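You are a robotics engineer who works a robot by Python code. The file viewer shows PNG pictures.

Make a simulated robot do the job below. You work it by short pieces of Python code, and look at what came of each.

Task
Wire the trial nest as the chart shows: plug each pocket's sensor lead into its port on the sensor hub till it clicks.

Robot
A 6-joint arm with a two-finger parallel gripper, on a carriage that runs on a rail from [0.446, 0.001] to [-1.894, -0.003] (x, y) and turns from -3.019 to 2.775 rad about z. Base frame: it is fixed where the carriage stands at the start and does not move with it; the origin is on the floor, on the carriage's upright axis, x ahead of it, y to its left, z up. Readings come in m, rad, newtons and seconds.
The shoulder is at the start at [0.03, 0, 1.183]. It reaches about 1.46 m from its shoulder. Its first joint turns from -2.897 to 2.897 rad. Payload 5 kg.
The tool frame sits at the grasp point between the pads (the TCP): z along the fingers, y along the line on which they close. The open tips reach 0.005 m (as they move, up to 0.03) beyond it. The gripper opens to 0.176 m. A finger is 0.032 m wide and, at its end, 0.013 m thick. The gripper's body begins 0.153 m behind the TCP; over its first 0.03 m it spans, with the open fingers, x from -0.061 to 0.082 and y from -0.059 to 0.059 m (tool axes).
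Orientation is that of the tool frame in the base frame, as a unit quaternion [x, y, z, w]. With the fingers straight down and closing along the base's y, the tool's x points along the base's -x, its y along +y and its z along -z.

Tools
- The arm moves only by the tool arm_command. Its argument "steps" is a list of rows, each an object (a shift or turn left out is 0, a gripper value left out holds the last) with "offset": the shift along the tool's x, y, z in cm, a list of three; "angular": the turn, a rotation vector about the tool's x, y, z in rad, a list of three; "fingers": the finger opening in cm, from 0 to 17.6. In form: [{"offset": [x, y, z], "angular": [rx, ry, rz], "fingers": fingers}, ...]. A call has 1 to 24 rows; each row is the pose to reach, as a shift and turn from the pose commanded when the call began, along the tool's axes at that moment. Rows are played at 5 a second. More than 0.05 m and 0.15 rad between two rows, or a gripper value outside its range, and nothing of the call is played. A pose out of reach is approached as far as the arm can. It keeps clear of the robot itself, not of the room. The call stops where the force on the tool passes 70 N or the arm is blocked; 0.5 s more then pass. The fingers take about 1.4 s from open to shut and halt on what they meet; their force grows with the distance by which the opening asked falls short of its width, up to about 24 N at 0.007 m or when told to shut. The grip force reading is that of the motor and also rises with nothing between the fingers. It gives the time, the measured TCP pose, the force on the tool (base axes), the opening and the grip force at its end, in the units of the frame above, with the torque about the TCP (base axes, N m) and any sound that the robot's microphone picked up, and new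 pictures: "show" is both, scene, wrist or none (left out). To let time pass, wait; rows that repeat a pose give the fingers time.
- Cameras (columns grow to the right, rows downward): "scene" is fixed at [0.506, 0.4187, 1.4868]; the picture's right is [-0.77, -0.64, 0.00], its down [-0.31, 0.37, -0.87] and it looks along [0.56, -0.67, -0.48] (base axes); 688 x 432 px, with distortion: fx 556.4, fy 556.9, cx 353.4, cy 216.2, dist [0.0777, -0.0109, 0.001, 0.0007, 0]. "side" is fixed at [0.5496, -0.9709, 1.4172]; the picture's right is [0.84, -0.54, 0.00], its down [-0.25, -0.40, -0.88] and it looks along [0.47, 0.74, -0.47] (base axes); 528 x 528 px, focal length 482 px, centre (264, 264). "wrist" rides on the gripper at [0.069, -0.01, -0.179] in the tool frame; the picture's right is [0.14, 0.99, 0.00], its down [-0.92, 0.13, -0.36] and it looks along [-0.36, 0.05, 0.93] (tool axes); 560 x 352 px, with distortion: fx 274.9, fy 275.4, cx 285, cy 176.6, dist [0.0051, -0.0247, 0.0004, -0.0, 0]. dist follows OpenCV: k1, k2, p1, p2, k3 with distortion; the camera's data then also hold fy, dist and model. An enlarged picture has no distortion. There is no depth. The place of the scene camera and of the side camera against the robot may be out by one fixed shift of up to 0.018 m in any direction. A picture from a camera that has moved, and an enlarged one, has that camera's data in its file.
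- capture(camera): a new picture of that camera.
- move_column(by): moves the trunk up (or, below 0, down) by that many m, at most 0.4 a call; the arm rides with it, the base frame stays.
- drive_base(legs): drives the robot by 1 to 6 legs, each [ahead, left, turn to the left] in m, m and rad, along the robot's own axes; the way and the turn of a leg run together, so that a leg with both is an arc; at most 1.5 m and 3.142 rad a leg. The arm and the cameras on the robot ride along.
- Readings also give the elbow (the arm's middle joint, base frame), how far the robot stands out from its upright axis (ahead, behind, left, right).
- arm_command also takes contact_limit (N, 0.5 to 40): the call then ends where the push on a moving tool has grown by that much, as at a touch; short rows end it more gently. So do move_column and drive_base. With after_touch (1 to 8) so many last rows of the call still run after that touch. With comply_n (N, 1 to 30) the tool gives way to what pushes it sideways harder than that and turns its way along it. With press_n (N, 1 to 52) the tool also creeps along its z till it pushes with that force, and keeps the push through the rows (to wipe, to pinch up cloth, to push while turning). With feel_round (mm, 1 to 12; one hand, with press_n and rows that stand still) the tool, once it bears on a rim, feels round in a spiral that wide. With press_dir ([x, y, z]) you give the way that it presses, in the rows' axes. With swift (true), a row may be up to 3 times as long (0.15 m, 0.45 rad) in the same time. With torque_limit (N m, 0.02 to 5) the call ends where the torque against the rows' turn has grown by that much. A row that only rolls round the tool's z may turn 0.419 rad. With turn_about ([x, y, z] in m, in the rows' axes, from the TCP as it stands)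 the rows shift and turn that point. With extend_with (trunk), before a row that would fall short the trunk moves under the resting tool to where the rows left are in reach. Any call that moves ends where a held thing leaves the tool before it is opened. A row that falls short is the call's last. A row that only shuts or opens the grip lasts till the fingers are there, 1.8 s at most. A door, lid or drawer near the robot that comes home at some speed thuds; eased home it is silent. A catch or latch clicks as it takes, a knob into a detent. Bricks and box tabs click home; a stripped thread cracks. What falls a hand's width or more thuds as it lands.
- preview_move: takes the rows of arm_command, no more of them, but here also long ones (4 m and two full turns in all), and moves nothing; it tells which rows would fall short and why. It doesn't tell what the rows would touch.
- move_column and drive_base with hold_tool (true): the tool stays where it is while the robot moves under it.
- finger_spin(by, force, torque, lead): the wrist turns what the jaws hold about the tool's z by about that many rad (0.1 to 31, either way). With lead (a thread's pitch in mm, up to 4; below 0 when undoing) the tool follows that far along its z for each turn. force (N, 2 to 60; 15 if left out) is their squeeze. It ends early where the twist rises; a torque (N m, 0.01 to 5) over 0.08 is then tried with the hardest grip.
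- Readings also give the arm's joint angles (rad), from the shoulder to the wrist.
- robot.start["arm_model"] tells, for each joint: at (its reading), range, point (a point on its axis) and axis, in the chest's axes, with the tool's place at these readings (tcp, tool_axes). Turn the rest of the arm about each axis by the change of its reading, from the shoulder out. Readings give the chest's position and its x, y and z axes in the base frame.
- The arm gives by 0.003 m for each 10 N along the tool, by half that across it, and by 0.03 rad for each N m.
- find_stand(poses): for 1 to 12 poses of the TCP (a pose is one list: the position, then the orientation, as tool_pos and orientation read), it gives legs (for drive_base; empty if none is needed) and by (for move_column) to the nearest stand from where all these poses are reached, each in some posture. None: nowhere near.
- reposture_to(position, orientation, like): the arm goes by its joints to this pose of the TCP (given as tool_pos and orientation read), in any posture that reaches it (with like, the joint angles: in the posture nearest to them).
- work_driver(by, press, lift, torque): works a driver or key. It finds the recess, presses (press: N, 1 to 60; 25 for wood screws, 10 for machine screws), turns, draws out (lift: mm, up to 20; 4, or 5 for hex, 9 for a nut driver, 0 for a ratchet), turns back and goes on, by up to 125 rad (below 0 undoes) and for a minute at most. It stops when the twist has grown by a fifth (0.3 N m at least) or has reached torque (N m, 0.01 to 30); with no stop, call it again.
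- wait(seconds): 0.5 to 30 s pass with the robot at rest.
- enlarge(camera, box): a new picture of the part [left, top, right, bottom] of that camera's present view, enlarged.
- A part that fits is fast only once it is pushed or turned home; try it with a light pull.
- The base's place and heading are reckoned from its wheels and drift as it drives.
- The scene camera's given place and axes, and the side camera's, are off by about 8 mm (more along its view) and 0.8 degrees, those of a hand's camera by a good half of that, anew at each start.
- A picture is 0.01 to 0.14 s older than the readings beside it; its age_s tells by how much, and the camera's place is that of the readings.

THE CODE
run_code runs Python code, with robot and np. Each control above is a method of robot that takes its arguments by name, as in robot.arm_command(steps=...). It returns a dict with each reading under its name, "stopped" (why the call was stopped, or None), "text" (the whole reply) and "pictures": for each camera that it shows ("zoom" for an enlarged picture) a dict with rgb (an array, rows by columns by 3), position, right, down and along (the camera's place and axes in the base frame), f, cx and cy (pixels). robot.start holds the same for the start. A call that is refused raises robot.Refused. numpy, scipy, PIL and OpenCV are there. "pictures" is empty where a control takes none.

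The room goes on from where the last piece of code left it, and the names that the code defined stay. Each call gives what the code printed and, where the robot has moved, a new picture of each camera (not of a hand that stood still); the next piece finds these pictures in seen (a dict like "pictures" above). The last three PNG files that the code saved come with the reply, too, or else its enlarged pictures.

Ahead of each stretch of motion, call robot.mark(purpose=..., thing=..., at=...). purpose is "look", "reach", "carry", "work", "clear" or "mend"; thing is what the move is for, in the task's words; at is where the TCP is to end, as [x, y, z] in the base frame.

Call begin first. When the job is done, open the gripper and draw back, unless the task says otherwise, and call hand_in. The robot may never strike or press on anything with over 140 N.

Request:
begin()

```text
The code runs in /workdir/runs/start0.
time: 0.0
tool_pos: [0.5358, -0.3436, 1.2429]
orientation: [0.0, 1.0, 0.0, -0.001]
wrist_force: [-0.1, 0.4, -1.3]
moment: [0.02, -0.02, -0.01]
gripper_width: 0.1761
gripper_force: 0.1
joint angles: [0.597, 0.239, 0.0, 1.929, 0.0, 0.974, -0.597]
elbow: [0.1941, -0.1113, 1.8002]
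trunk travel left (down, up): [-0.15, 0.2]
robot x, y, heading: [-0.0004, -0.002, 0.005]
stands out: [0.676, 2.124, 0.36, 0.464]
chest position: [0.0001, 0.0004, 1.1818]
chest axes: [[1.0, 0.0, 0.0], [0.0, 1.0, 0.0], [0.0, 0.0, 1.0]]
at 0 s; pictures: scene, wrist, side
```

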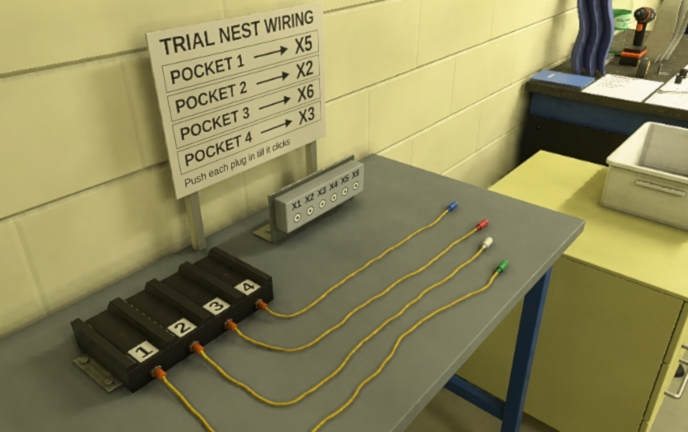

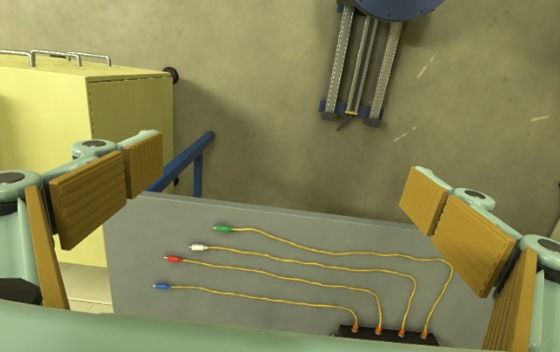

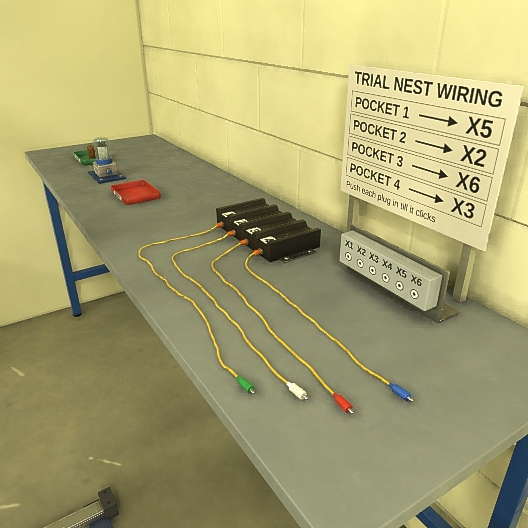

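```python
import json
from PIL import Image
s=robot.start
print({k:v for k,v in s.items() if k not in('pictures','text')})
for k,p in s['pictures'].items():
    print(k,{a:b for a,b in p.items() if a!='rgb'})
z=robot.enlarge(camera='side',box=[330,215,460,335])
print({a:b for a,b in z['pictures']['zoom'].items() if a!='rgb'})
Z={}
Z['side_hub']=z['pictures']['zoom']
Z['side_plugs']=robot.enlarge(camera='side',box=[225,350,425,430])['pictures']['zoom']
Z['scene_hub']=robot.enlarge(camera='scene',box=[255,145,385,250])['pictures']['zoom']
```

```text
{'stopped': None, 'time': 0.0, 'tool_pos': [0.5358, -0.3436, 1.2429], 'orientation': [0.0, 1.0, 0.0, -0.001], 'wrist_force': [-0.1, 0.4, -1.3], 'moment': [0.02, -0.02, -0.01], 'gripper_width': 0.1761, 'gripper_force': 0.1, 'joint angles': [0.597, 0.239, 0.0, 1.929, 0.0, 0.974, -0.597], 'elbow': [0.1941, -0.1113, 1.8002], 'trunk travel left (down, up)': [-0.15, 0.2], 'robot x, y, heading': [-0.0004, -0.002, 0.005], 'stands out': [0.676, 2.124, 0.36, 0.464], 'chest position': [0.0001, 0.0004, 1.1818], 'chest axes': [[1.0, 0.0, 0.0], [0.0, 1.0, 0.0], [0.0, 0.0, 1.0]], 'arm_model': {'at': [0.59673, 0.23928, 0.0, 1.92807, -0.00017, 0.97407, -0.59673], 'range': [[-2.86234, 2.86234], [-1.46608, 2.05949], [0.0, 0.0], [0.03491, 2.56563], [-2.86234, 2.86234], [-2.00713, 2.00713], [-3.00197, 3.00197]], 'point': [[0.03, 0.0, -0.178], [0.03, 0.0, 0.0], [0.0682, -0.026, 0.1893], [0.1935, -0.1111, 0.6204], [0.3175, -0.1953, 0.5731], [0.5364, -0.344, 0.3933], [0.5364, -0.344, 0.3233]], 'axis': [[0.0, 0.0, -1.0], [0.5619, 0.8272, 0.0], [0.0, 0.0, 0.0], [0.5619, 0.8272, 0.0], [0.6843, -0.4648, -0.5619], [0.5619, 0.8272, -0.0001], [0.0, -0.0001, -1.0]], 'slides': [False, False, False, False, False, False, False], 'tcp': [0.5364, -0.344, 0.0603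], 'tool_axes': [[-1.0, 0.0, 0.0], [0.0, 1.0, -0.0001], [0.0, -0.0001, -1.0]]}}
scene {'position': array([0.506 , 0.4187, 1.4868]), 'right': array([-0.7659, -0.6429,  0.    ]), 'down': array([-0.3115,  0.3711, -0.8748]), 'along': array([ 0.5624, -0.67  , -0.4845]), 'f': 556.4, 'cx': 353.4, 'cy': 216.2, 'fy': 556.9, 'dist': array([ 0.0777, -0.0109,  0.001 ,  0.0007,  0.    ]), 'model': 'radial', 'age_s': 0.047}
wrist {'position': array([ 0.4672, -0.3527,  1.4234]), 'right': array([-0.1401,  0.9901, -0.0011]), 'down': array([0.9231, 0.131 , 0.3617]), 'along': array([ 0.3582,  0.0497, -0.9323]), 'f': 274.9, 'cx': 285.0, 'cy': 176.6, 'fy': 275.4, 'dist': array([ 0.0051, -0.0247,  0.0004, -0.    ,  0.    ]), 'model': 'radial', 'age_s': 0.017}
side {'position': array([ 0.5496, -0.9709,  1.4172]), 'right': array([ 0.8445, -0.5356,  0.    ]), 'down': array([-0.2529, -0.3988, -0.8815]), 'along': array([ 0.4721,  0.7444, -0.4722]), 'f': 481.7, 'cx': 264.0, 'cy': 264.0, 'age_s': 0.044}
{'position': array([ 0.5496, -0.9709,  1.4172]), 'right': array([ 0.8445, -0.5356,  0.    ]), 'down': array([-0.2529, -0.3988, -0.8815]), 'along': array([ 0.4721,  0.7444, -0.4722]), 'f': 1956.5, 'cx': -268.1, 'cy': 219.3, 'age_s': 0.044}
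at 0 s; pictures: 002_zoom.png, 003_zoom.png, 004_zoom.png
```

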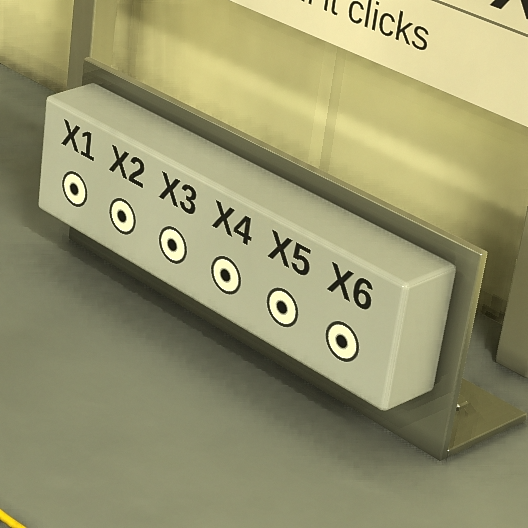

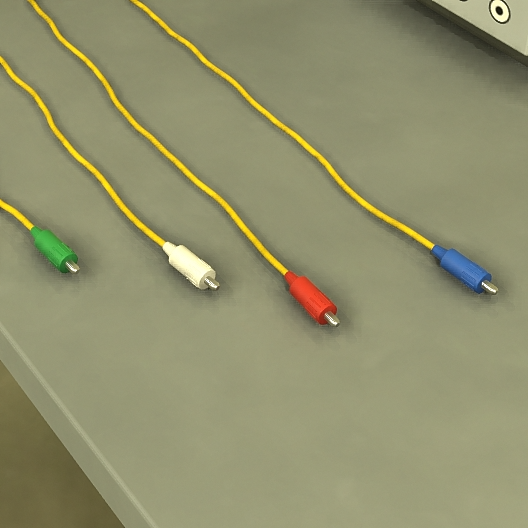

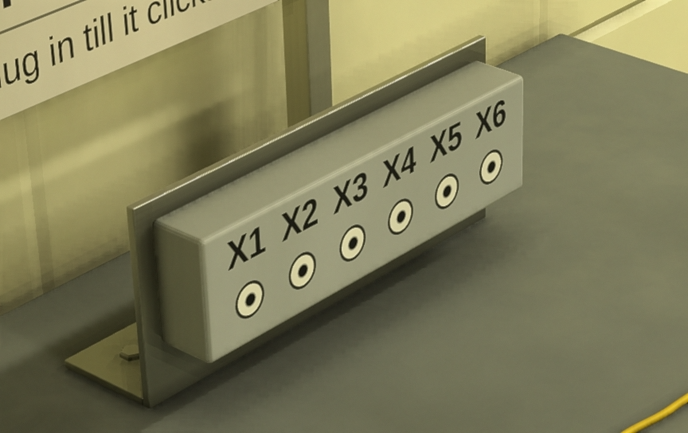

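```python
Z['scene_plugs']=robot.enlarge(camera='scene',box=[420,190,530,285])['pictures']['zoom']
Z['scene_nest']=robot.enlarge(camera='scene',box=[100,250,380,432])['pictures']['zoom']
Z['wrist_plugs']=robot.enlarge(camera='wrist',box=[135,210,265,305])['pictures']['zoom']
```

```text
at 0 s; pictures: 005_zoom.png, 006_zoom.png, 007_zoom.png
```

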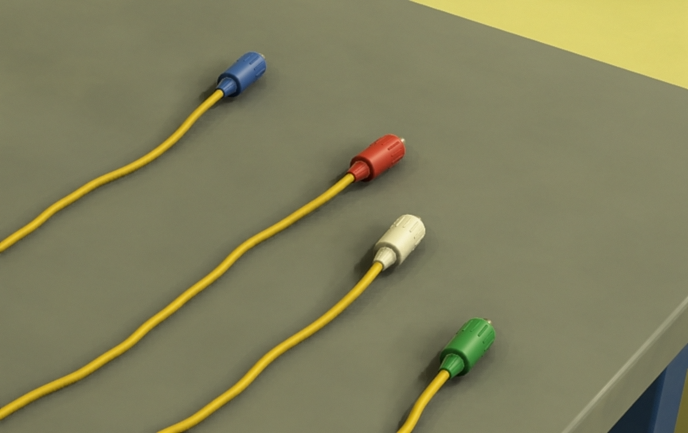

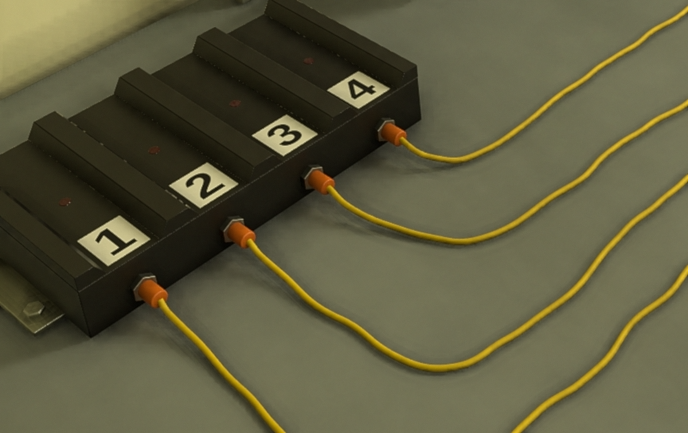

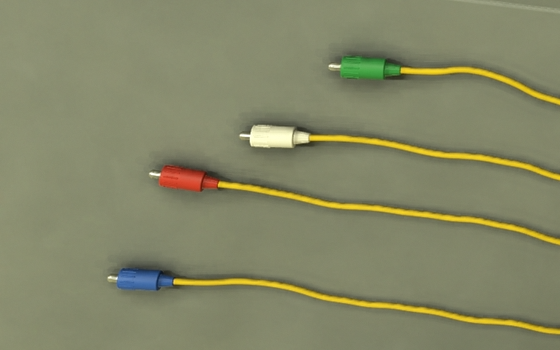

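```python
Z['wrist_all']=robot.enlarge(camera='wrist',box=[135,190,475,352])['pictures']['zoom']
Z['side_all']=robot.enlarge(camera='side',box=[125,180,425,430])['pictures']['zoom']
Z['side_chart']=robot.enlarge(camera='side',box=[335,55,528,255])['pictures']['zoom']
```

```text
at 0 s; pictures: 008_zoom.png, 009_zoom.png, 010_zoom.png
```

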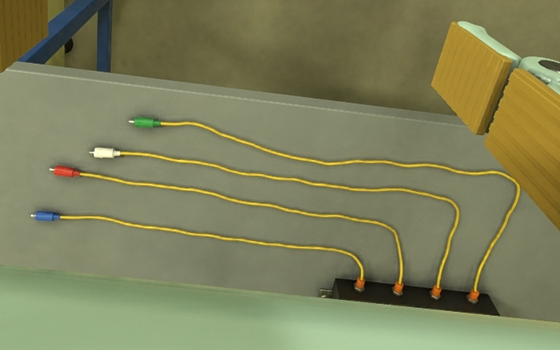

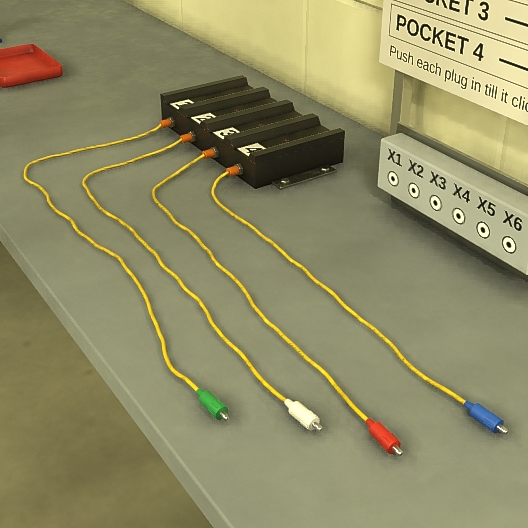

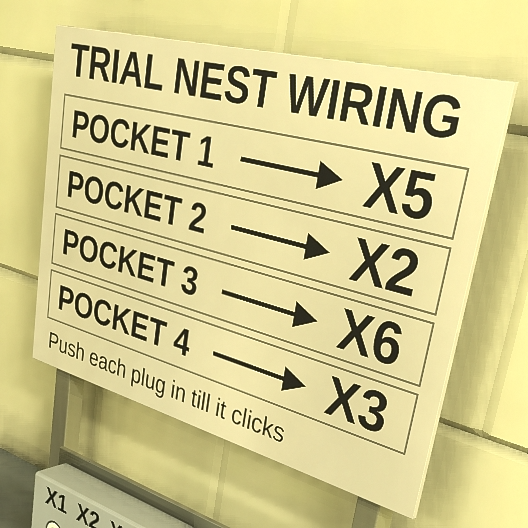

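```python
import cv2
def ray(p,u,v):
    fx=p['f'];fy=p.get('fy',fx)
    if 'dist' in p and p['dist'] is not None:
        K=np.array([[fx,0,p['cx']],[0,fy,p['cy']],[0,0,1.]])
        x,y=cv2.undistortPoints(np.array([[[u,v]]],float),K,np.array(p['dist'],float))[0,0]
    else:
        x=(u-p['cx'])/fx;y=(v-p['cy'])/fy
    d=np.array(p['along'])+x*np.array(p['right'])+y*np.array(p['down'])
    return np.array(p['position'],float),d/np.linalg.norm(d)
def proj(p,X):
    d=np.array(X)-p['position']
    x=d@p['right'];y=d@p['down'];z=d@p['along']
    x/=z;y/=z
    if 'dist' in p and p['dist'] is not None:
        k1,k2,p1,p2,k3=p['dist'];r2=x*x+y*y
        f=1+k1*r2+k2*r2*r2+k3*r2**3
        x,y=x*f+2*p1*x*y+p2*(r2+2*x*x),y*f+p1*(r2+2*y*y)+2*p2*x*y
    return np.array([p['cx']+p['f']*x,p['cy']+p.get('fy',p['f'])*y])
def tri(rays):
    A=np.zeros((3,3));b=np.zeros(3)
    for o,d in rays:
        M=np.eye(3)-np.outer(d,d);A+=M;b+=M@o
    X=np.linalg.solve(A,b)
    return X,[round(float(np.linalg.norm((np.eye(3)-np.outer(d,d))@(X-o)))*1000,1) for o,d in rays]
def onz(r,z):
    o,d=r;return o+d*(z-o[2])/d[2]
np.set_printoptions(precision=4,suppress=True,linewidth=150)
for k,p in Z.items(): print(k,p['rgb'].shape,p['f'],p['cx'],p['cy'],p.get('dist'))
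ps_side=[(74.5,189),(122,216),(172.5,245),(225.5,275),(282,307.5),(342,341.5)]
ps_scene=[(249.5,299.5),(302,270.5),(352.5,243),(400,216.5),(446.5,191),(490.5,166.5)]
P=[]
for a,b in zip(ps_side,ps_scene):
    X,e=tri([ray(Z['side_hub'],*a),ray(Z['scene_hub'],*b)]);P.append(X);print(X,e)
P=np.array(P);print(np.diff(P,axis=0))
# plugs: tip, rear(cable exit)
pl={'green':dict(side=[(77,270),(33,229)],scene=[(490,321),(445,373)],wrist=[(329,67),(401,70)]),
'white':dict(side=[(217,287),(165,245)],scene=[(421,218),(379,264)],wrist=[(240,136),(310,138)]),
'red':dict(side=[(338,324),(287,274)],scene=[(403,139),(352,176)],wrist=[(149,174),(219,185)]),
'blue':dict(side=[(496,291),(434,249)],scene=[(263,55),(220,92)],wrist=[(107,279),(173,282)])}
for c,d in pl.items():
    for i in (0,1):
        rs=[ray(Z[k+'_plugs'],*d[k][i]) for k in('side','scene','wrist')]
        print(c,i,*tri(rs),'| ss',*tri(rs[:2]),'| side-wrist',*tri([rs[0],rs[2]]))
```

```text
side_hub (528, 528, 3) 1956.5 -268.1 219.3 None
side_plugs (528, 528, 3) 1271.8 103.0 -68.6 None
scene_hub (433, 688, 3) 2299.9 481.5 293.7 None
scene_plugs (433, 688, 3) 2545.9 -208.8 119.6 None
scene_nest (433, 688, 3) 1340.7 612.7 -80.0 None
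wrist_plugs (350, 560, 3) 1009.3 592.9 -122.3 None
wrist_all (350, 560, 3) 447.1 245.9 38.1 None
side_all (528, 528, 3) 847.8 244.6 191.8 None
side_chart (528, 528, 3) 1271.8 -169.0 551.8 None
[ 1.2246 -0.265   0.9302] [7.3, 7.3]
[ 1.2251 -0.3027  0.9304] [7.5, 7.5]
[ 1.2256 -0.3407  0.9304] [7.6, 7.6]
[ 1.2263 -0.3783  0.9306] [7.8, 7.8]
[ 1.2268 -0.4164  0.9306] [8.1, 8.1]
[ 1.2275 -0.4543  0.9307] [8.3, 8.3]
[[ 0.0005 -0.0378  0.0002]
 [ 0.0005 -0.038   0.    ]
 [ 0.0007 -0.0376  0.0002]
 [ 0.0005 -0.0381  0.0001]
 [ 0.0007 -0.0379  0.0001]]
green 0 [ 0.8484 -0.4721  0.8737] [0.9, 17.4, 16.7] | ss [ 0.8551 -0.4722  0.8787] [9.1, 9.1] | side-wrist [ 0.8414 -0.4715  0.8685] [7.9, 7.9]
green 1 [ 0.8448 -0.4257  0.873 ] [1.4, 17.8, 16.8] | ss [ 0.8516 -0.4252  0.878 ] [9.5, 9.5] | side-wrist [ 0.8369 -0.4256  0.8687] [7.9, 7.9]
white 0 [ 0.9113 -0.5285  0.8731] [0.6, 18.1, 17.7] | ss [ 0.9179 -0.5286  0.879 ] [9.2, 9.2] | side-wrist [ 0.9045 -0.528   0.8671] [8.6, 8.6]
white 1 [ 0.9066 -0.482   0.8727] [1.2, 18.4, 17.6] | ss [ 0.9134 -0.4816  0.8785] [9.6, 9.6] | side-wrist [ 0.899  -0.4818  0.8675] [8.4, 8.4]
red 0 [ 0.9526 -0.5892  0.8724] [0.7, 18.9, 18.6] | ss [ 0.9594 -0.589   0.8788] [9.6, 9.6] | side-wrist [ 0.9454 -0.5889  0.8662] [9.2, 9.2]
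red 1 [ 0.9541 -0.5421  0.8725] [0.9, 18.6, 18.1] | ss [ 0.9607 -0.5418  0.8787] [9.6, 9.6] | side-wrist [ 0.9469 -0.5418  0.8666] [8.8, 8.8]
blue 0 [ 1.0491 -0.6202  0.8723] [1.2, 19.3, 19.4] | ss [ 1.0557 -0.6192  0.8794] [9.6, 9.6] | side-wrist [ 1.0411 -0.6202  0.8668] [9.8, 9.8]
blue 1 [ 1.0457 -0.5738  0.8714] [1.4, 19.3, 19.1] | ss [ 1.0522 -0.5726  0.8783] [9.8, 9.8] | side-wrist [ 1.0372 -0.574   0.8662] [9.5, 9.5]
at 0 s; pictures: none, as the robot has not moved
```

```python
S=s['pictures']
for n,a,b in [('chart TL',(350,65),(146,33)),('chart TR',(523,85),(324,4)),('chart BL',(342,192),(177,199)),('chart BR',(485,250),(325,135))]:
    print(n,*tri([ray(S['side'],*a),ray(S['scene'],*b)]))
def zoom(cam,c,h=44,name=None):
    W,H={'side':(528,528),'scene':(688,432),'wrist':(560,352)}[cam]
    w=h*W/H
    return robot.enlarge(camera=cam,box=[int(round(c[0]-w)),int(round(c[1]-h)),int(round(c[0]+w)),int(round(c[1]+h))])['pictures']['zoom']
Z['a']=zoom('side',(401,392),30)
Z['b']=zoom('side',(400,285),30)
Z['c']=zoom('wrist',(170,272),28)
for k in 'abc': print(Z[k]['f'],Z[k]['cx'],Z[k]['cy'])
from scipy.spatial.transform import Rotation as Rot
def Rtool(heading,tilt=0):
    # heading: direction (rad, about base z) in which the plug's pin points; tilt: fingers lean toward the pin
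    f=np.array([np.cos(heading),np.sin(heading),0]);up=np.array([0,0,1.])
    z=-up*np.cos(tilt)+f*np.sin(tilt); x=-f*np.cos(tilt)-up*np.sin(tilt)
    return np.column_stack([x,np.cross(z,x),z])
def q(R): return Rot.from_matrix(R).as_quat().tolist()
poses=[[1.045,-0.59,0.89]+q(Rtool(-np.pi/2)),[0.84,-0.44,0.89]+q(Rtool(-np.pi/2)),[1.21,-0.455,0.95]+q(Rtool(0)),[1.21,-0.455,1.03]+q(Rtool(0)),[1.21,-0.30,0.95]+q(Rtool(0))]
print(robot.find_stand(poses=poses)['text'])
```

```text
chart TL [ 1.3497 -0.077   1.3026] [4.2, 4.2]
chart TR [ 1.3532 -0.4948  1.3042] [0.9, 0.9]
chart BL [ 1.3539 -0.0826  1.0016] [7.0, 7.0]
chart BR [ 1.3592 -0.4964  1.0079] [6.9, 6.9]
4239.2 -941.6 -862.4
4239.2 -932.8 79.2
1697.0 991.8 -414.5
legs: [[0.4421, 0.0007, 0.0]]
by: 0.0
at 0 s; pictures: scene, wrist, side, 011_zoom.png, 012_zoom.png, 013_zoom.png
```

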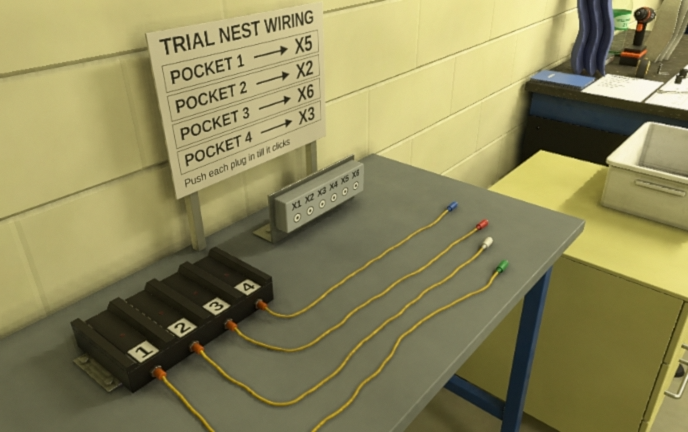

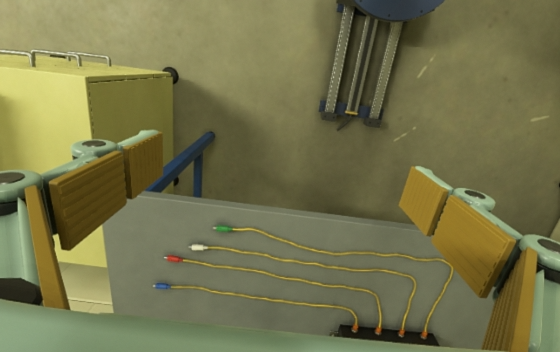

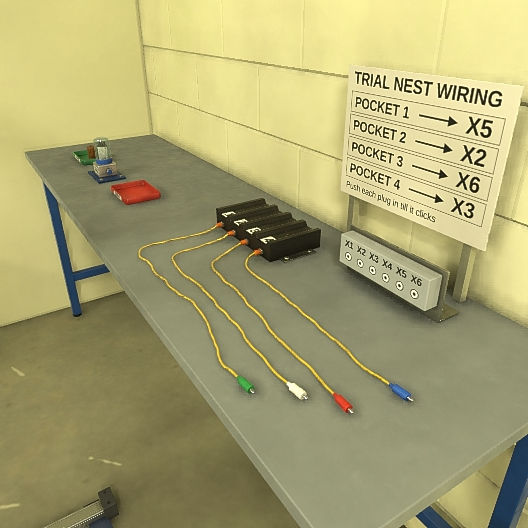

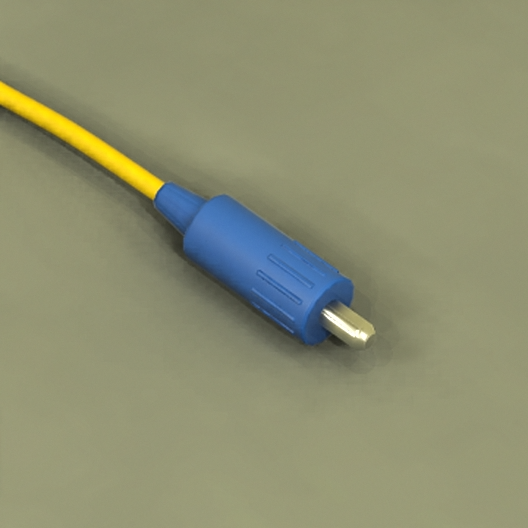

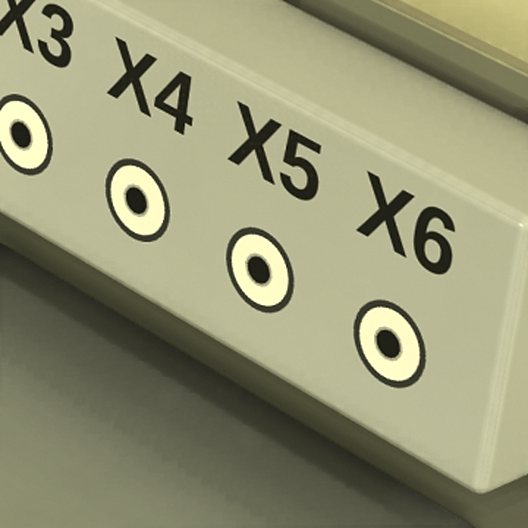

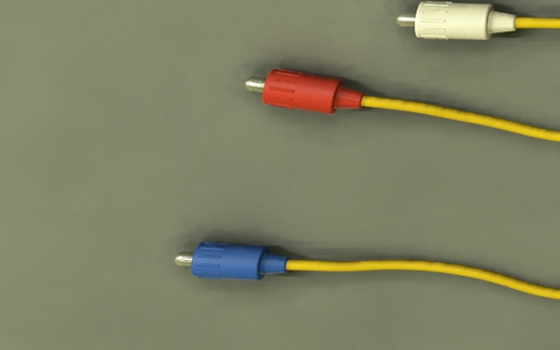

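```python
LOG=[]
def show(r):
    print({k:r[k] for k in r if k not in('pictures','text','arm_model','chest axes','stands out','elbow')})
robot.mark(purpose='reach',thing="pocket 4's sensor lead plug (blue)",at=[0.916,-0.344,1.243])
r=robot.drive_base(legs=[[0.38,0,0]])
print(r['text'])
last=r
```

```text
time: 2.6
tool_pos: [0.9237, -0.3396, 1.2431]
orientation: [-0.004, 1.0, 0.0, 0.0]
wrist_force: [-0.1, 0.3, -0.1]
moment: [-0.01, -0.02, -0.04]
gripper_width: 0.1761
gripper_force: 0.1
joint angles: [0.597, 0.239, 0.0, 1.927, 0.0, 0.976, -0.597]
elbow: [0.5793, -0.1104, 1.8042]
trunk travel left (down, up): [-0.15, 0.2]
robot x, y, heading: [0.3859, 0.0018, 0.008]
stands out: [0.607, 2.51, 0.36, 0.464]
chest position: [0.3858, 0.0003, 1.1824]
chest axes: [[1.0, 0.0066, 0.0001], [-0.0066, 1.0, 0.0], [-0.0001, 0.0, 1.0]]
at 3 s; pictures: scene, wrist, side
```

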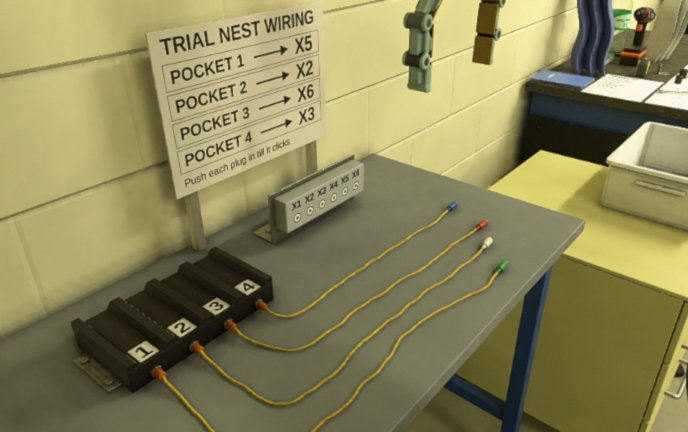

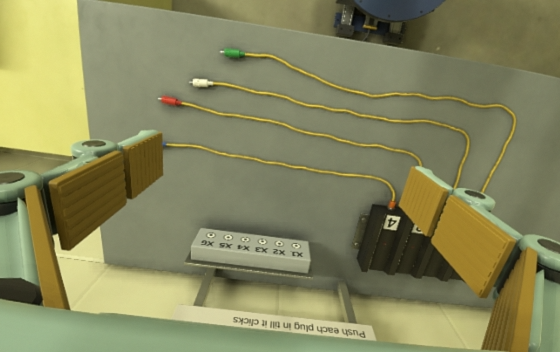

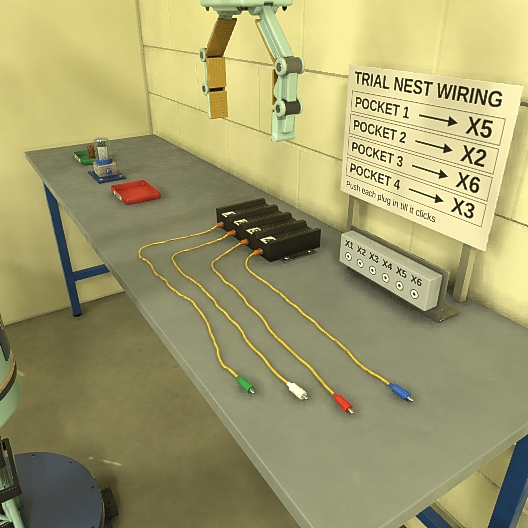

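```python
W1={'r':last}
W1['full']=seen['wrist']
W1['hub']=robot.enlarge(camera='wrist',box=[185,205,320,285])['pictures']['zoom']
W1['plugs']=robot.enlarge(camera='wrist',box=[140,35,265,115])['pictures']['zoom']
W1['sidef']=robot.enlarge(camera='side',box=[185,25,310,150])['pictures']['zoom']
print({a:b for a,b in W1['hub'].items() if a!='rgb'})
```

```text
{'position': array([ 0.8549, -0.3491,  1.4216]), 'right': array([-0.1452,  0.9894, -0.0001]), 'down': array([0.9219, 0.1354, 0.3628]), 'along': array([ 0.3589,  0.0527, -0.9319]), 'f': 1139.7, 'cx': 414.6, 'cy': -108.2, 'age_s': 0.02}
at 3 s; pictures: 018_zoom.png, 019_zoom.png, 020_zoom.png
```

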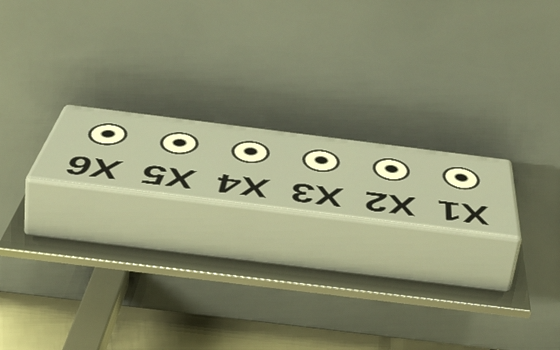

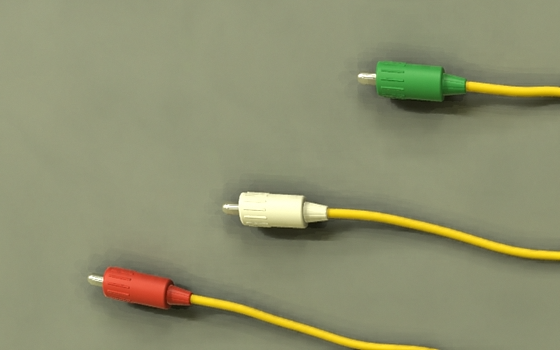

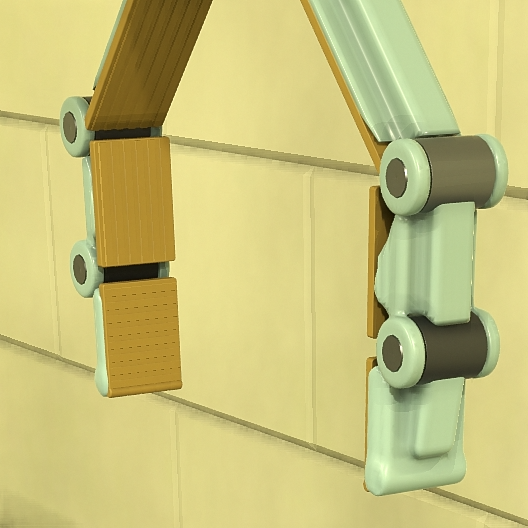

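```python
W1['scenef']=robot.enlarge(camera='scene',box=[385,10,525,100])['pictures']['zoom']
W1['fl']=robot.enlarge(camera='wrist',box=[70,115,210,205])['pictures']['zoom']
W1['fr']=robot.enlarge(camera='wrist',box=[360,155,500,245])['pictures']['zoom']
```

```text
at 3 s; pictures: 021_zoom.png, 022_zoom.png, 023_zoom.png
```

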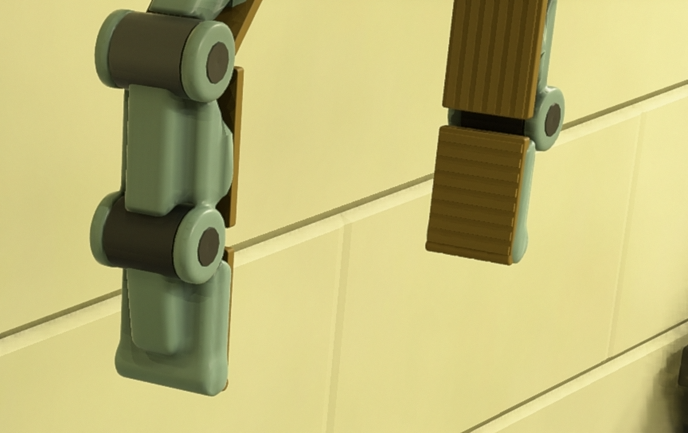

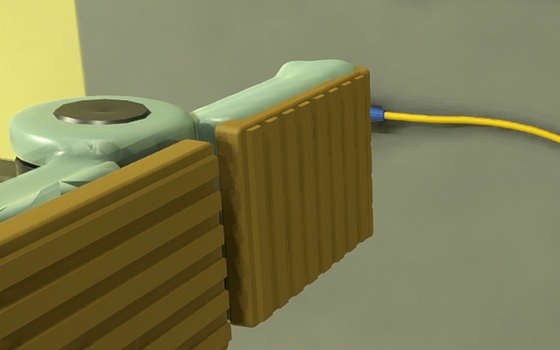

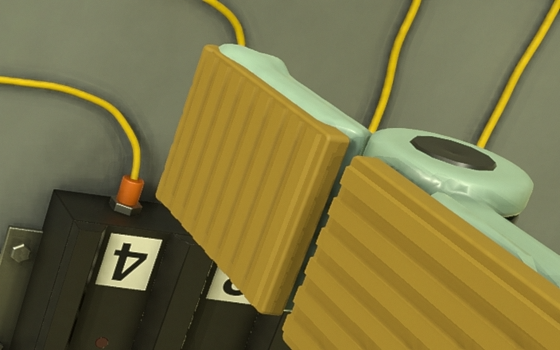

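```python
from scipy.optimize import least_squares
from scipy import ndimage as ndi
def port_center(p,uv,rad):
    # centre of the white ring (ellipse fit to its outer edge)
    g=p['rgb'].astype(float).mean(2)
    u,v=uv;H,W=g.shape
    pts=[]
    ang=np.linspace(0,2*np.pi,72,endpoint=False)
    for a in ang:
        t=np.arange(0,rad,0.1)
        val=ndi.map_coordinates(g,[v+t*np.sin(a),u+t*np.cos(a)],order=1,mode='nearest')
        i=np.argmax(val);j=i+np.argmin(val[i:])
        if j<=i+1: continue
        th=(val[i]+val[j])/2
        k=i+np.argmax(val[i:]<th)
        pts.append([u+t[k]*np.cos(a),v+t[k]*np.sin(a)])
    pts=np.array(pts,np.float32)
    e=cv2.fitEllipse(pts)
    return np.array(e[0]),e
ps_w1=[(461.5,178),(391,169.5),(321,160),(250.5,151.5),(179.5,143),(108,134)]
OBS=[] # (cam, pic, name, uv, sigma px)
for i in range(6):
    for cam,p,uv,rad in(('side',Z['side_hub'],ps_side[i],22),('scene',Z['scene_hub'],ps_scene[i],20),('w1',W1['hub'],ps_w1[i],22)):
        c,e=port_center(p,uv,rad);print(cam,i,c,np.array(e[1]))
        OBS.append((cam,p,'X%d'%(i+1),c,0.4))
w1pl={'green':[(358,78),(466,87)],'white':[(222,208),(328,213)],'red':[(87,279),(191,299)]}
for c,d in pl.items():
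    for i in(0,1):
        OBS.append(('side',Z['side_plugs'],c+str(i),np.array(d['side'][i]),1.5))
        OBS.append(('scene',Z['scene_plugs'],c+str(i),np.array(d['scene'][i]),2.5))
        OBS.append(('w0',Z['wrist_plugs'],c+str(i),np.array(d['wrist'][i]),1.2))
        if c in w1pl: OBS.append(('w1',W1['plugs'],c+str(i),np.array(w1pl[c][i]),1.2))
OBS.append(('w1',W1['fl'],'blue1',np.array([384,115]),1.2))
# tool/cam nominal relation
def camR(p): 
    M=np.column_stack([p['right'],p['down'],p['along']]);U,_,Vt=np.linalg.svd(M);return U@Vt
for r,p in((s,S['wrist']),(last,W1['full'])):
    Rt=Rot.from_quat(r['orientation']).as_matrix()
    print(Rt.T@(p['position']-r['tool_pos']));print((Rt.T@camR(p)).T)
print(last['orientation'],last['tool_pos'],last['joint angles'])
```

```text
side 0 [ 74.2262 188.5279] [19.5961 31.3148]
scene 0 [249.3325 299.0425] [21.669  34.5812]
w1 0 [460.6821 177.7807] [18.5299 32.1886]
side 1 [122.0583 215.7739] [20.5192 32.0153]
scene 1 [301.8636 270.1959] [20.5705 33.6601]
w1 1 [390.7517 169.0728] [18.6478 31.8875]
side 2 [172.3716 244.4573] [21.6856 33.017 ]
scene 2 [352.0778 242.5968] [19.6855 32.9729]
w1 2 [320.557  160.3121] [18.7262 31.9653]
side 3 [225.4743 274.7473] [22.919  34.1124]
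scene 3 [400.0654 216.2346] [18.9866 32.3737]
w1 3 [250.086  151.5864] [18.7573 32.5819]
side 4 [281.9861 306.9504] [24.0847 35.0975]
scene 4 [446.3123 190.8488] [18.035 31.555]
w1 4 [178.838  142.7131] [18.6728 32.7247]
side 5 [341.7715 340.9896] [25.452  36.2054]
scene 5 [490.6242 166.4771] [17.3004 30.9895]
w1 5 [107.3254 133.7744] [18.3741 33.3946]
[ 0.069  -0.0091 -0.1804]
[[ 0.1401  0.9901  0.0014]
 [-0.9223  0.131  -0.3635]
 [-0.3601  0.0497  0.9316]]
[ 0.0689 -0.0089 -0.1785]
[[ 0.1373  0.9905  0.0001]
 [-0.923   0.128  -0.3628]
 [-0.3594  0.0498  0.9319]]
[-0.004, 1.0, 0.0, 0.0] [0.9237, -0.3396, 1.2431] [0.597, 0.239, 0.0, 1.927, 0.0, 0.976, -0.597]
at 3 s; pictures: none, as the robot has not moved
```

```python
CT=np.array([0.069,-0.0095,-0.179])
M=np.column_stack([[0.139,0.9903,0.0],[-0.9227,0.1295,-0.3631],[-0.3597,0.0497,0.9318]]);U,_,Vt=np.linalg.svd(M);CR=U@Vt
def toolpose(r,p):
    # mean of tool reading and the camera's own reading
    R1=Rot.from_quat(r['orientation']);R2=Rot.from_matrix(camR(p)@CR.T)
    R=Rot.concatenate([R1,R2]).mean().as_matrix()
    t=(np.array(r['tool_pos'])+(p['position']-R2.as_matrix()@CT))/2
    return R,t
ST={'w0':toolpose(s,S['wrist']),'w1':toolpose(last,W1['full'])}
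FOBS=[] # (cam,pic,station,sx,sy,k(0 tip,1 root),uv,sig)
FOBS+=[('w',W1['fl'],'w1',1,-1,0,(370,68),4),('w',W1['fl'],'w1',-1,-1,0,(372,236),4),('w',W1['fl'],'w1',1,-1,1,(232,130),8),('w',W1['fl'],'w1',-1,-1,1,(240,326),8),
('w',W1['fr'],'w1',1,1,0,(205,46),4),('w',W1['fr'],'w1',-1,1,0,(156,199),4),('w',W1['fr'],'w1',1,1,1,(335,133),8),('w',W1['fr'],'w1',-1,1,1,(266,314),8),
('side',W1['sidef'],'w1',1,1,0,(109,396),2),('side',W1['sidef'],'w1',-1,1,0,(182,389),2),('side',W1['sidef'],'w1',1,1,1,(103,284),2.5),('side',W1['sidef'],'w1',-1,1,1,(176,278),2.5),
('side',W1['sidef'],'w1',1,-1,0,(364,491),2.5),('side',W1['sidef'],'w1',1,-1,1,(366,358),2.5),
('scene',W1['scenef'],'w1',-1,-1,0,(425,250),2),('scene',W1['scenef'],'w1',1,-1,0,(511,265),2),('scene',W1['scenef'],'w1',-1,-1,1,(440,126),2.5),('scene',W1['scenef'],'w1',1,-1,1,(526,137),2.5),
('scene',W1['scenef'],'w1',1,1,0,(229,389),2.5),('scene',W1['scenef'],'w1',1,1,1,(235,248),2.5)]
CAL={}
def mk(p,R,t):
    d=dict(p);d['position']=t;d['right'],d['down'],d['along']=R[:,0],R[:,1],R[:,2];return d
def rv(v): return Rot.from_rotvec(v).as_matrix()
def wcam(p,Rt,tt,m=None):
    m=CAL['mount'] if m is None else m
    return mk(p,Rt@rv(m[3:])@CR,tt+Rt@(CT+m[:3]))
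def fcam(p,cam,m=None):
    m=CAL[cam] if m is None else m
    return mk(p,rv(m[3:])@camR(S[cam]),S[cam]['position']+m[:3])
PTS={}
def bundle(verbose=True):
    names=sorted({o[2] for o in OBS});sts=list(ST)
    def unpack(x):
        d={'mount':x[:6],'side':x[6:12],'scene':x[12:18],'fing':x[18:22]};i=22
        for k in sts: d[k]=x[i:i+6];i+=6
        pts={n:x[i+3*j:i+3*j+3] for j,n in enumerate(names)}
        return d,pts
    def res(x,parts=False):
        d,pts=unpack(x);out=[]
        stp={k:(rv(d[k][3:])@ST[k][0],ST[k][1]+d[k][:3]) for k in sts}
        cache={}
        def cam_(cam,p):
            key=(cam,id(p))
            if key not in cache: cache[key]=fcam(p,cam,d[cam]) if cam in('side','scene') else wcam(p,*stp[cam],d['mount'])
            return cache[key]
        for cam,p,n,uv,sg in OBS: out.append((proj(cam_(cam,p),pts[n])-uv)/sg)
        hw,hy,z0,z1=d['fing']
        for cam,p,st,sx,sy,k,uv,sg in FOBS:
            X=stp[st][1]+stp[st][0]@np.array([sx*hw,sy*hy,(z0,z1)[k]])
            out.append((proj(cam_(st if cam=='w' else cam,p),X)-uv)/sg)
        if parts: return out
        out+=[d['mount'][:3]/0.004,d['mount'][3:]/0.007,d['side'][:3]/0.012,d['side'][3:]/0.012,d['scene'][:3]/0.012,d['scene'][3:]/0.012]
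        out.append((d['fing']-[0.0155,0.088,0.005,-0.033])/[0.001,0.001,0.001,0.01])
        for k in sts:
            if k=='w0': out+=[d[k][:3]/[0.008,0.004,0.001],d[k][3:]/[0.0015,0.0015,0.006]]
            else: out+=[d[k][:3]/0.0006,d[k][3:]/0.0012]
        # ports in a level row; plugs on a level bench
        zs=np.array([pts['X%d'%i][2] for i in range(1,7)]);out.append((zs-zs.mean())/0.0002)
        zs=np.array([pts[c+str(i)][2] for c in pl for i in(0,1)]);out.append((zs-zs.mean())/0.0006)
        return np.concatenate(out)
    x0=np.concatenate([CAL.get('mount',np.zeros(6)),CAL.get('side',np.zeros(6)),CAL.get('scene',np.zeros(6)),[0.0155,0.088,0.005,-0.033],np.zeros(6*len(sts))]+[PTS.get(n,tri([ray(o[1],*o[3]) for o in OBS if o[2]==n])[0]) for n in names])
    sol=least_squares(res,x0,x_scale=0.001,loss='soft_l1',f_scale=2)
    d,pts=unpack(sol.x);CAL.update(d);PTS.update(pts)
    C=np.linalg.inv(sol.jac.T@sol.jac);sd,sp=unpack(np.sqrt(np.diag(C)))
    if verbose:
        print('cost',sol.cost,len(sol.fun)-len(sol.x))
        for k in d: print(k,d[k],'+-',sd[k])
        for n in names: print(n,pts[n],'+-',sp[n])
        rr=res(sol.x,True)
        for o,e in zip([(o[0],o[2]) for o in OBS]+[(o[0],)+o[3:6] for o in FOBS],rr):
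            if np.abs(e).max()>2: print('big',o,e)
bundle()
```

```text
cost 13.459438652964877 110
mount [-0.0016 -0.0002 -0.0024  0.0031 -0.0001  0.0001] +- [0.0008 0.0008 0.0017 0.0027 0.0031 0.0023]
side [ 0.0018 -0.0022 -0.0196  0.005   0.004  -0.0011] +- [0.0034 0.0049 0.0026 0.002  0.0031 0.0026]
scene [-0.0027 -0.007  -0.0112  0.0094  0.0101 -0.011 ] +- [0.0041 0.0057 0.0029 0.0019 0.0032 0.0028]
fing [ 0.0159  0.0887  0.005  -0.0364] +- [0.0002 0.0007 0.001  0.0011]
w0 [ 0.0053 -0.0005  0.      0.0001  0.0001 -0.0006] +- [0.0032 0.0017 0.001  0.0015 0.0014 0.0032]
w1 [-0.      0.      0.0001 -0.0001 -0.      0.    ] +- [0.0006 0.0006 0.0006 0.0011 0.0012 0.0012]
X1 [ 1.2125 -0.2739  0.9119] +- [0.0027 0.0014 0.0031]
X2 [ 1.2126 -0.3116  0.9119] +- [0.0027 0.0013 0.0031]
X3 [ 1.2127 -0.3493  0.9119] +- [0.0027 0.0013 0.0031]
X4 [ 1.2128 -0.3868  0.9119] +- [0.0027 0.0014 0.0031]
X5 [ 1.2129 -0.4246  0.9119] +- [0.0027 0.0015 0.0031]
X6 [ 1.213  -0.4622  0.9119] +- [0.0027 0.0016 0.0031]
blue0 [ 1.0418 -0.6244  0.8605] +- [0.0021 0.0026 0.0033]
blue1 [ 1.0384 -0.5782  0.8602] +- [0.002  0.0023 0.0033]
green0 [ 0.8448 -0.4762  0.8604] +- [0.0016 0.0016 0.0033]
green1 [ 0.8414 -0.4298  0.8601] +- [0.0016 0.0014 0.0033]
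red0 [ 0.9468 -0.5937  0.8603] +- [0.0016 0.0023 0.0033]
red1 [ 0.9488 -0.5465  0.8603] +- [0.0016 0.002  0.0033]
white0 [ 0.9068 -0.5331  0.8604] +- [0.0015 0.0019 0.0033]
white1 [ 0.9021 -0.4863  0.8602] +- [0.0015 0.0016 0.0033]
big ('w', -1, -1, 1) [2.0026 0.725 ]
at 3 s; pictures: none, as the robot has not moved
```

```python
def stpose(k): return rv(CAL[k][3:])@ST[k][0],ST[k][1]+CAL[k][:3]
pw=wcam(W1['plugs'],*stpose('w1'))
im=Image.fromarray(W1['plugs']['rgb']).crop((210,180,350,240)).resize((1120,480),Image.BICUBIC);im.save('a.png')
for n,uv in dict(tip=(222,208),front=(240,209),rear=(304,212),relief=(328,213),top=(285,195),bot=(284,228)).items():
    print(n,onz(ray(pw,*uv),0.8603))
ps=fcam(Z['side_hub'],'side')
# ring size
for u in (341.77-12.7,341.77+12.7):
    o,d=ray(ps,u,341);print(o+d*(1.213-o[0])/d[0])

CMD={'R':Rot.from_euler('z',0.0066).as_matrix()@np.diag([-1.,1,-1]),'t':np.array([0.9242,-0.3399,1.2428]),'g':17.6}
def rows_for(poses):
    R0,t0=CMD['R'],CMD['t'];rows=[]
    for R,t,g in poses:
        row={'offset':[round(float(v),4) for v in R0.T@(t-t0)*100],'angular':[round(float(v),5) for v in Rot.from_matrix(R0.T@R).as_rotvec()]}
        if g is not None: row['fingers']=round(float(g),3)
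        rows.append(row)
    return rows
def play(poses,**kw):
    global last
    rows=rows_for(poses)
    r=robot.arm_command(steps=rows,**kw);last=r;LOG.append(r)
    if r['stopped'] is None and 'press_n' not in kw:
        CMD['R'],CMD['t']=poses[-1][0],np.array(poses[-1][1])
    else:
        CMD['t']=np.array(r['tool_pos'])
    for p_ in poses:
        if p_[2] is not None: CMD['g']=p_[2]
    print(r['text']);print('cmd',CMD['t'],'err mm',(np.array(r['tool_pos'])-CMD['t'])*1000,'rot err',Rot.from_matrix(Rot.from_quat(r['orientation']).as_matrix()@CMD['R'].T).as_rotvec())
    return r
def bez(C,u):
    C=np.array(C,float)
    while len(C)>1: C=C[:-1]*(1-u)+C[1:]*u
    return C[0]
def ease(x,a=0.25):
    # trapezoid speed profile, 0..1
    x=np.clip(x,0,1);v=1/(1-a)
    return np.where(x<a,v*x*x/(2*a),np.where(x>1-a,1-v*(1-x)**2/(2*a),v*(x-a/2)))
def curve(ctrl,R1,n,g=None,gwin=(0,0.7),rwin=(0,1),a=0.25):
    C=[CMD['t']]+[np.array(c,float) for c in ctrl]
    us=np.linspace(0,1,400);Q=np.array([bez(C,u) for u in us]);L=np.r_[0,np.cumsum(np.linalg.norm(np.diff(Q,axis=0),axis=1))]
    R0=CMD['R'];w=Rot.from_matrix(R0.T@R1).as_rotvec();out=[];g0=CMD['g']
    for i in range(1,n+1):
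        x=i/n;sarc=float(ease(x,a))*L[-1]
        t=np.array([np.interp(sarc,L,Q[:,k]) for k in range(3)]) if L[-1]>1e-9 else Q[-1]
        R=R0@rv(w*float(ease((x-rwin[0])/(rwin[1]-rwin[0]),0.2)))
        gg=None if g is None else g0+(g-g0)*float(np.clip((x-gwin[0])/(gwin[1]-gwin[0]),0,1))
        out.append((R,t,gg))
    ts=np.array([CMD['t']]+[o[1] for o in out]);Rs=[R0]+[o[0] for o in out]
    print('max step %.3f m, %.3f rad'%(np.linalg.norm(np.diff(ts,axis=0),axis=1).max(),max(Rot.from_matrix(a_.T@b_).magnitude() for a_,b_ in zip(Rs,Rs[1:]))))
    return out
def plugaxis(c):
    a=PTS[c+'0']-PTS[c+'1'];a[2]=0;a/=np.linalg.norm(a);return a,np.arctan2(a[1],a[0])
a,h=plugaxis('blue');print(a,np.degrees(h))
G=PTS['blue0']-a*0.028
hov=np.array([G[0],G[1],0.945])
path=curve([hov+[0,0,0.17],hov],Rtool(h),16,g=3.6)
print(robot.preview_move(steps=rows_for(path))['text'])
```

```text
tip [ 0.9069 -0.5332  0.8603]
front [ 0.9061 -0.5252  0.8603]
rear [ 0.9032 -0.4968  0.8603]
relief [ 0.9021 -0.4861  0.8603]
top [ 0.8972 -0.5055  0.8603]
bot [ 0.9114 -0.5054  0.8603]
[ 1.213  -0.455   0.9083]
[ 1.213  -0.4692  0.9156]
[ 0.0718 -0.9974  0.    ] -85.8853380763593
max step 0.036 m, 0.118 rad
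every row is in reach
at 3 s; pictures: scene, wrist, side, a.png
```

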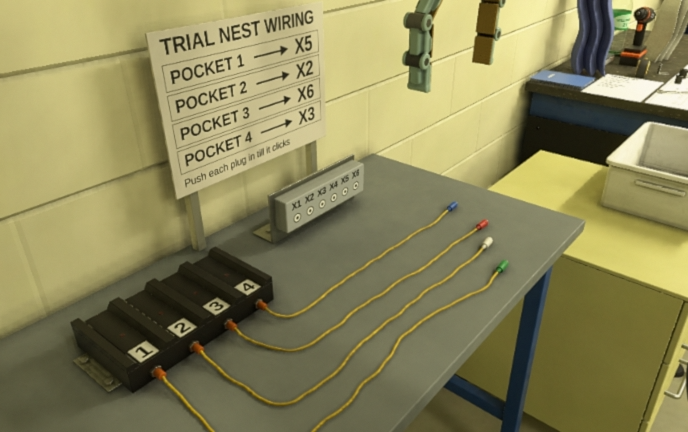

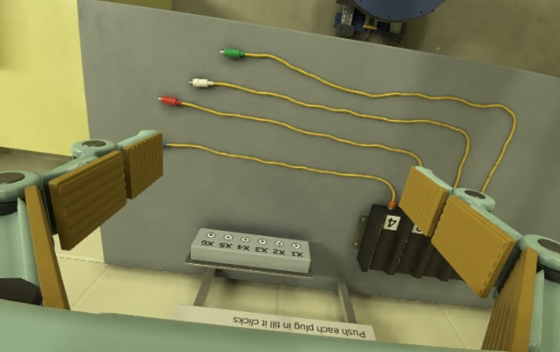

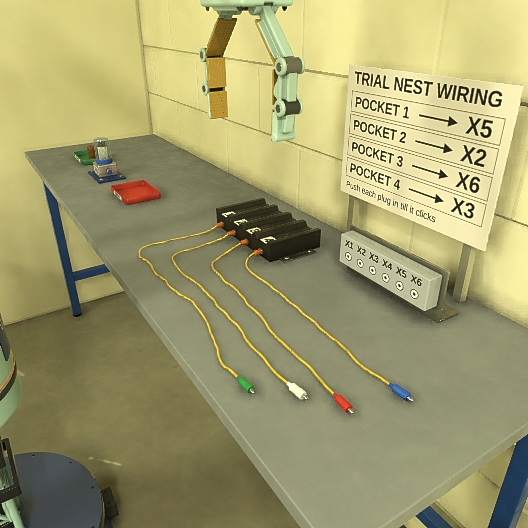

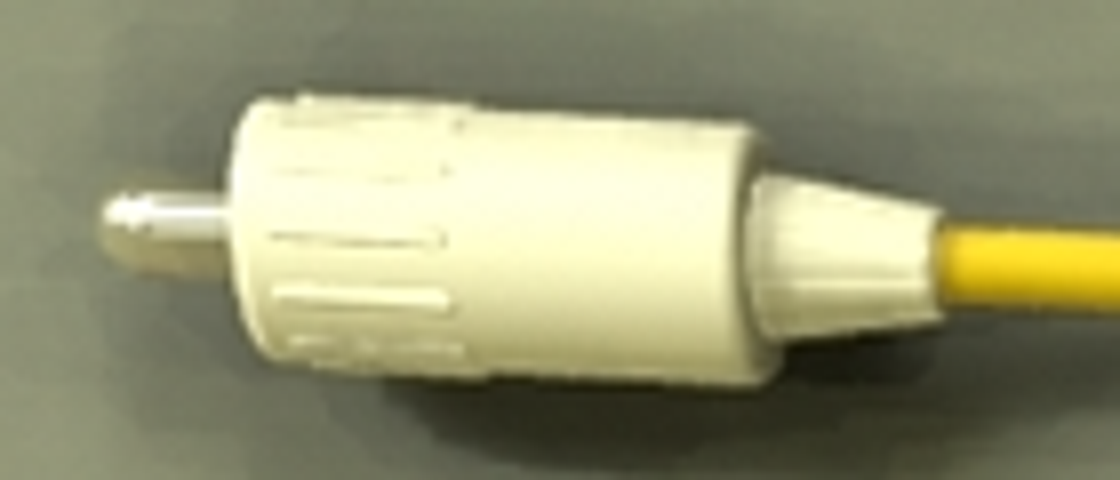

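```python
G=PTS['blue0']-a*0.030
hov=np.array([G[0],G[1],0.930])
path=curve([hov+[0,0,0.17],hov],Rtool(h),16,g=3.2)
robot.mark(purpose='reach',thing="pocket 4's sensor lead plug (blue)",at=hov.tolist())
r=play(path)
W2={'r':r}
W2['full']=robot.capture(camera='wrist')['pictures']['wrist']
ST['w2']=toolpose(r,W2['full']);print(ST['w2'])
c=proj(wcam(W2['full'],*ST['w2']),(PTS['blue0']+PTS['blue1'])/2);print(c)
W2['plug']=zoom('wrist',c,45)
c=proj(fcam(S['side'],'side'),hov+[0,0,-0.035]);W2['sidef']=zoom('side',c,44)
c=proj(fcam(S['scene'],'scene'),hov+[0,0,-0.035]);W2['scenef']=zoom('scene',c,36)
```

```text
max step 0.037 m, 0.118 rad
time: 6.3
tool_pos: [1.0414, -0.595, 0.9313]
orientation: [0.681, 0.732, 0.002, 0.002]
wrist_force: [-0.4, -0.1, -0.6]
moment: [-0.01, 0.02, -0.01]
gripper_width: 0.0319
gripper_force: 0.1
joint angles: [0.768, 0.84, 0.0, 1.567, 0.003, 0.733, 0.731]
elbow: [0.7876, -0.3535, 1.5798]
joints allow a turn about the tool's z of: [2.269, -3.665]
trunk travel left (down, up): [-0.15, 0.2]
robot x, y, heading: [0.3857, 0.002, 0.008]
stands out: [0.722, 2.511, 0.36, 0.671]
chest position: [0.3867, 0.001, 1.1835]
chest axes: [[1.0, 0.0066, 0.0], [-0.0066, 1.0, 0.0], [0.0, 0.0, 1.0]]
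cmd [ 1.0396 -0.5945  0.93  ] err mm [ 1.7778 -0.5077  1.3   ] rot err [ 0.0002 -0.0057  0.0003]
(array([[-0.0729,  0.9973,  0.0038],
       [ 0.9973,  0.0729,  0.0007],
       [ 0.0004,  0.0038, -1.    ]]), array([ 1.041 , -0.5942,  0.9308]))
[283.4377 153.9598]
at 6 s; pictures: scene, wrist, side, 028_zoom.png, 029_zoom.png, 030_zoom.png
```

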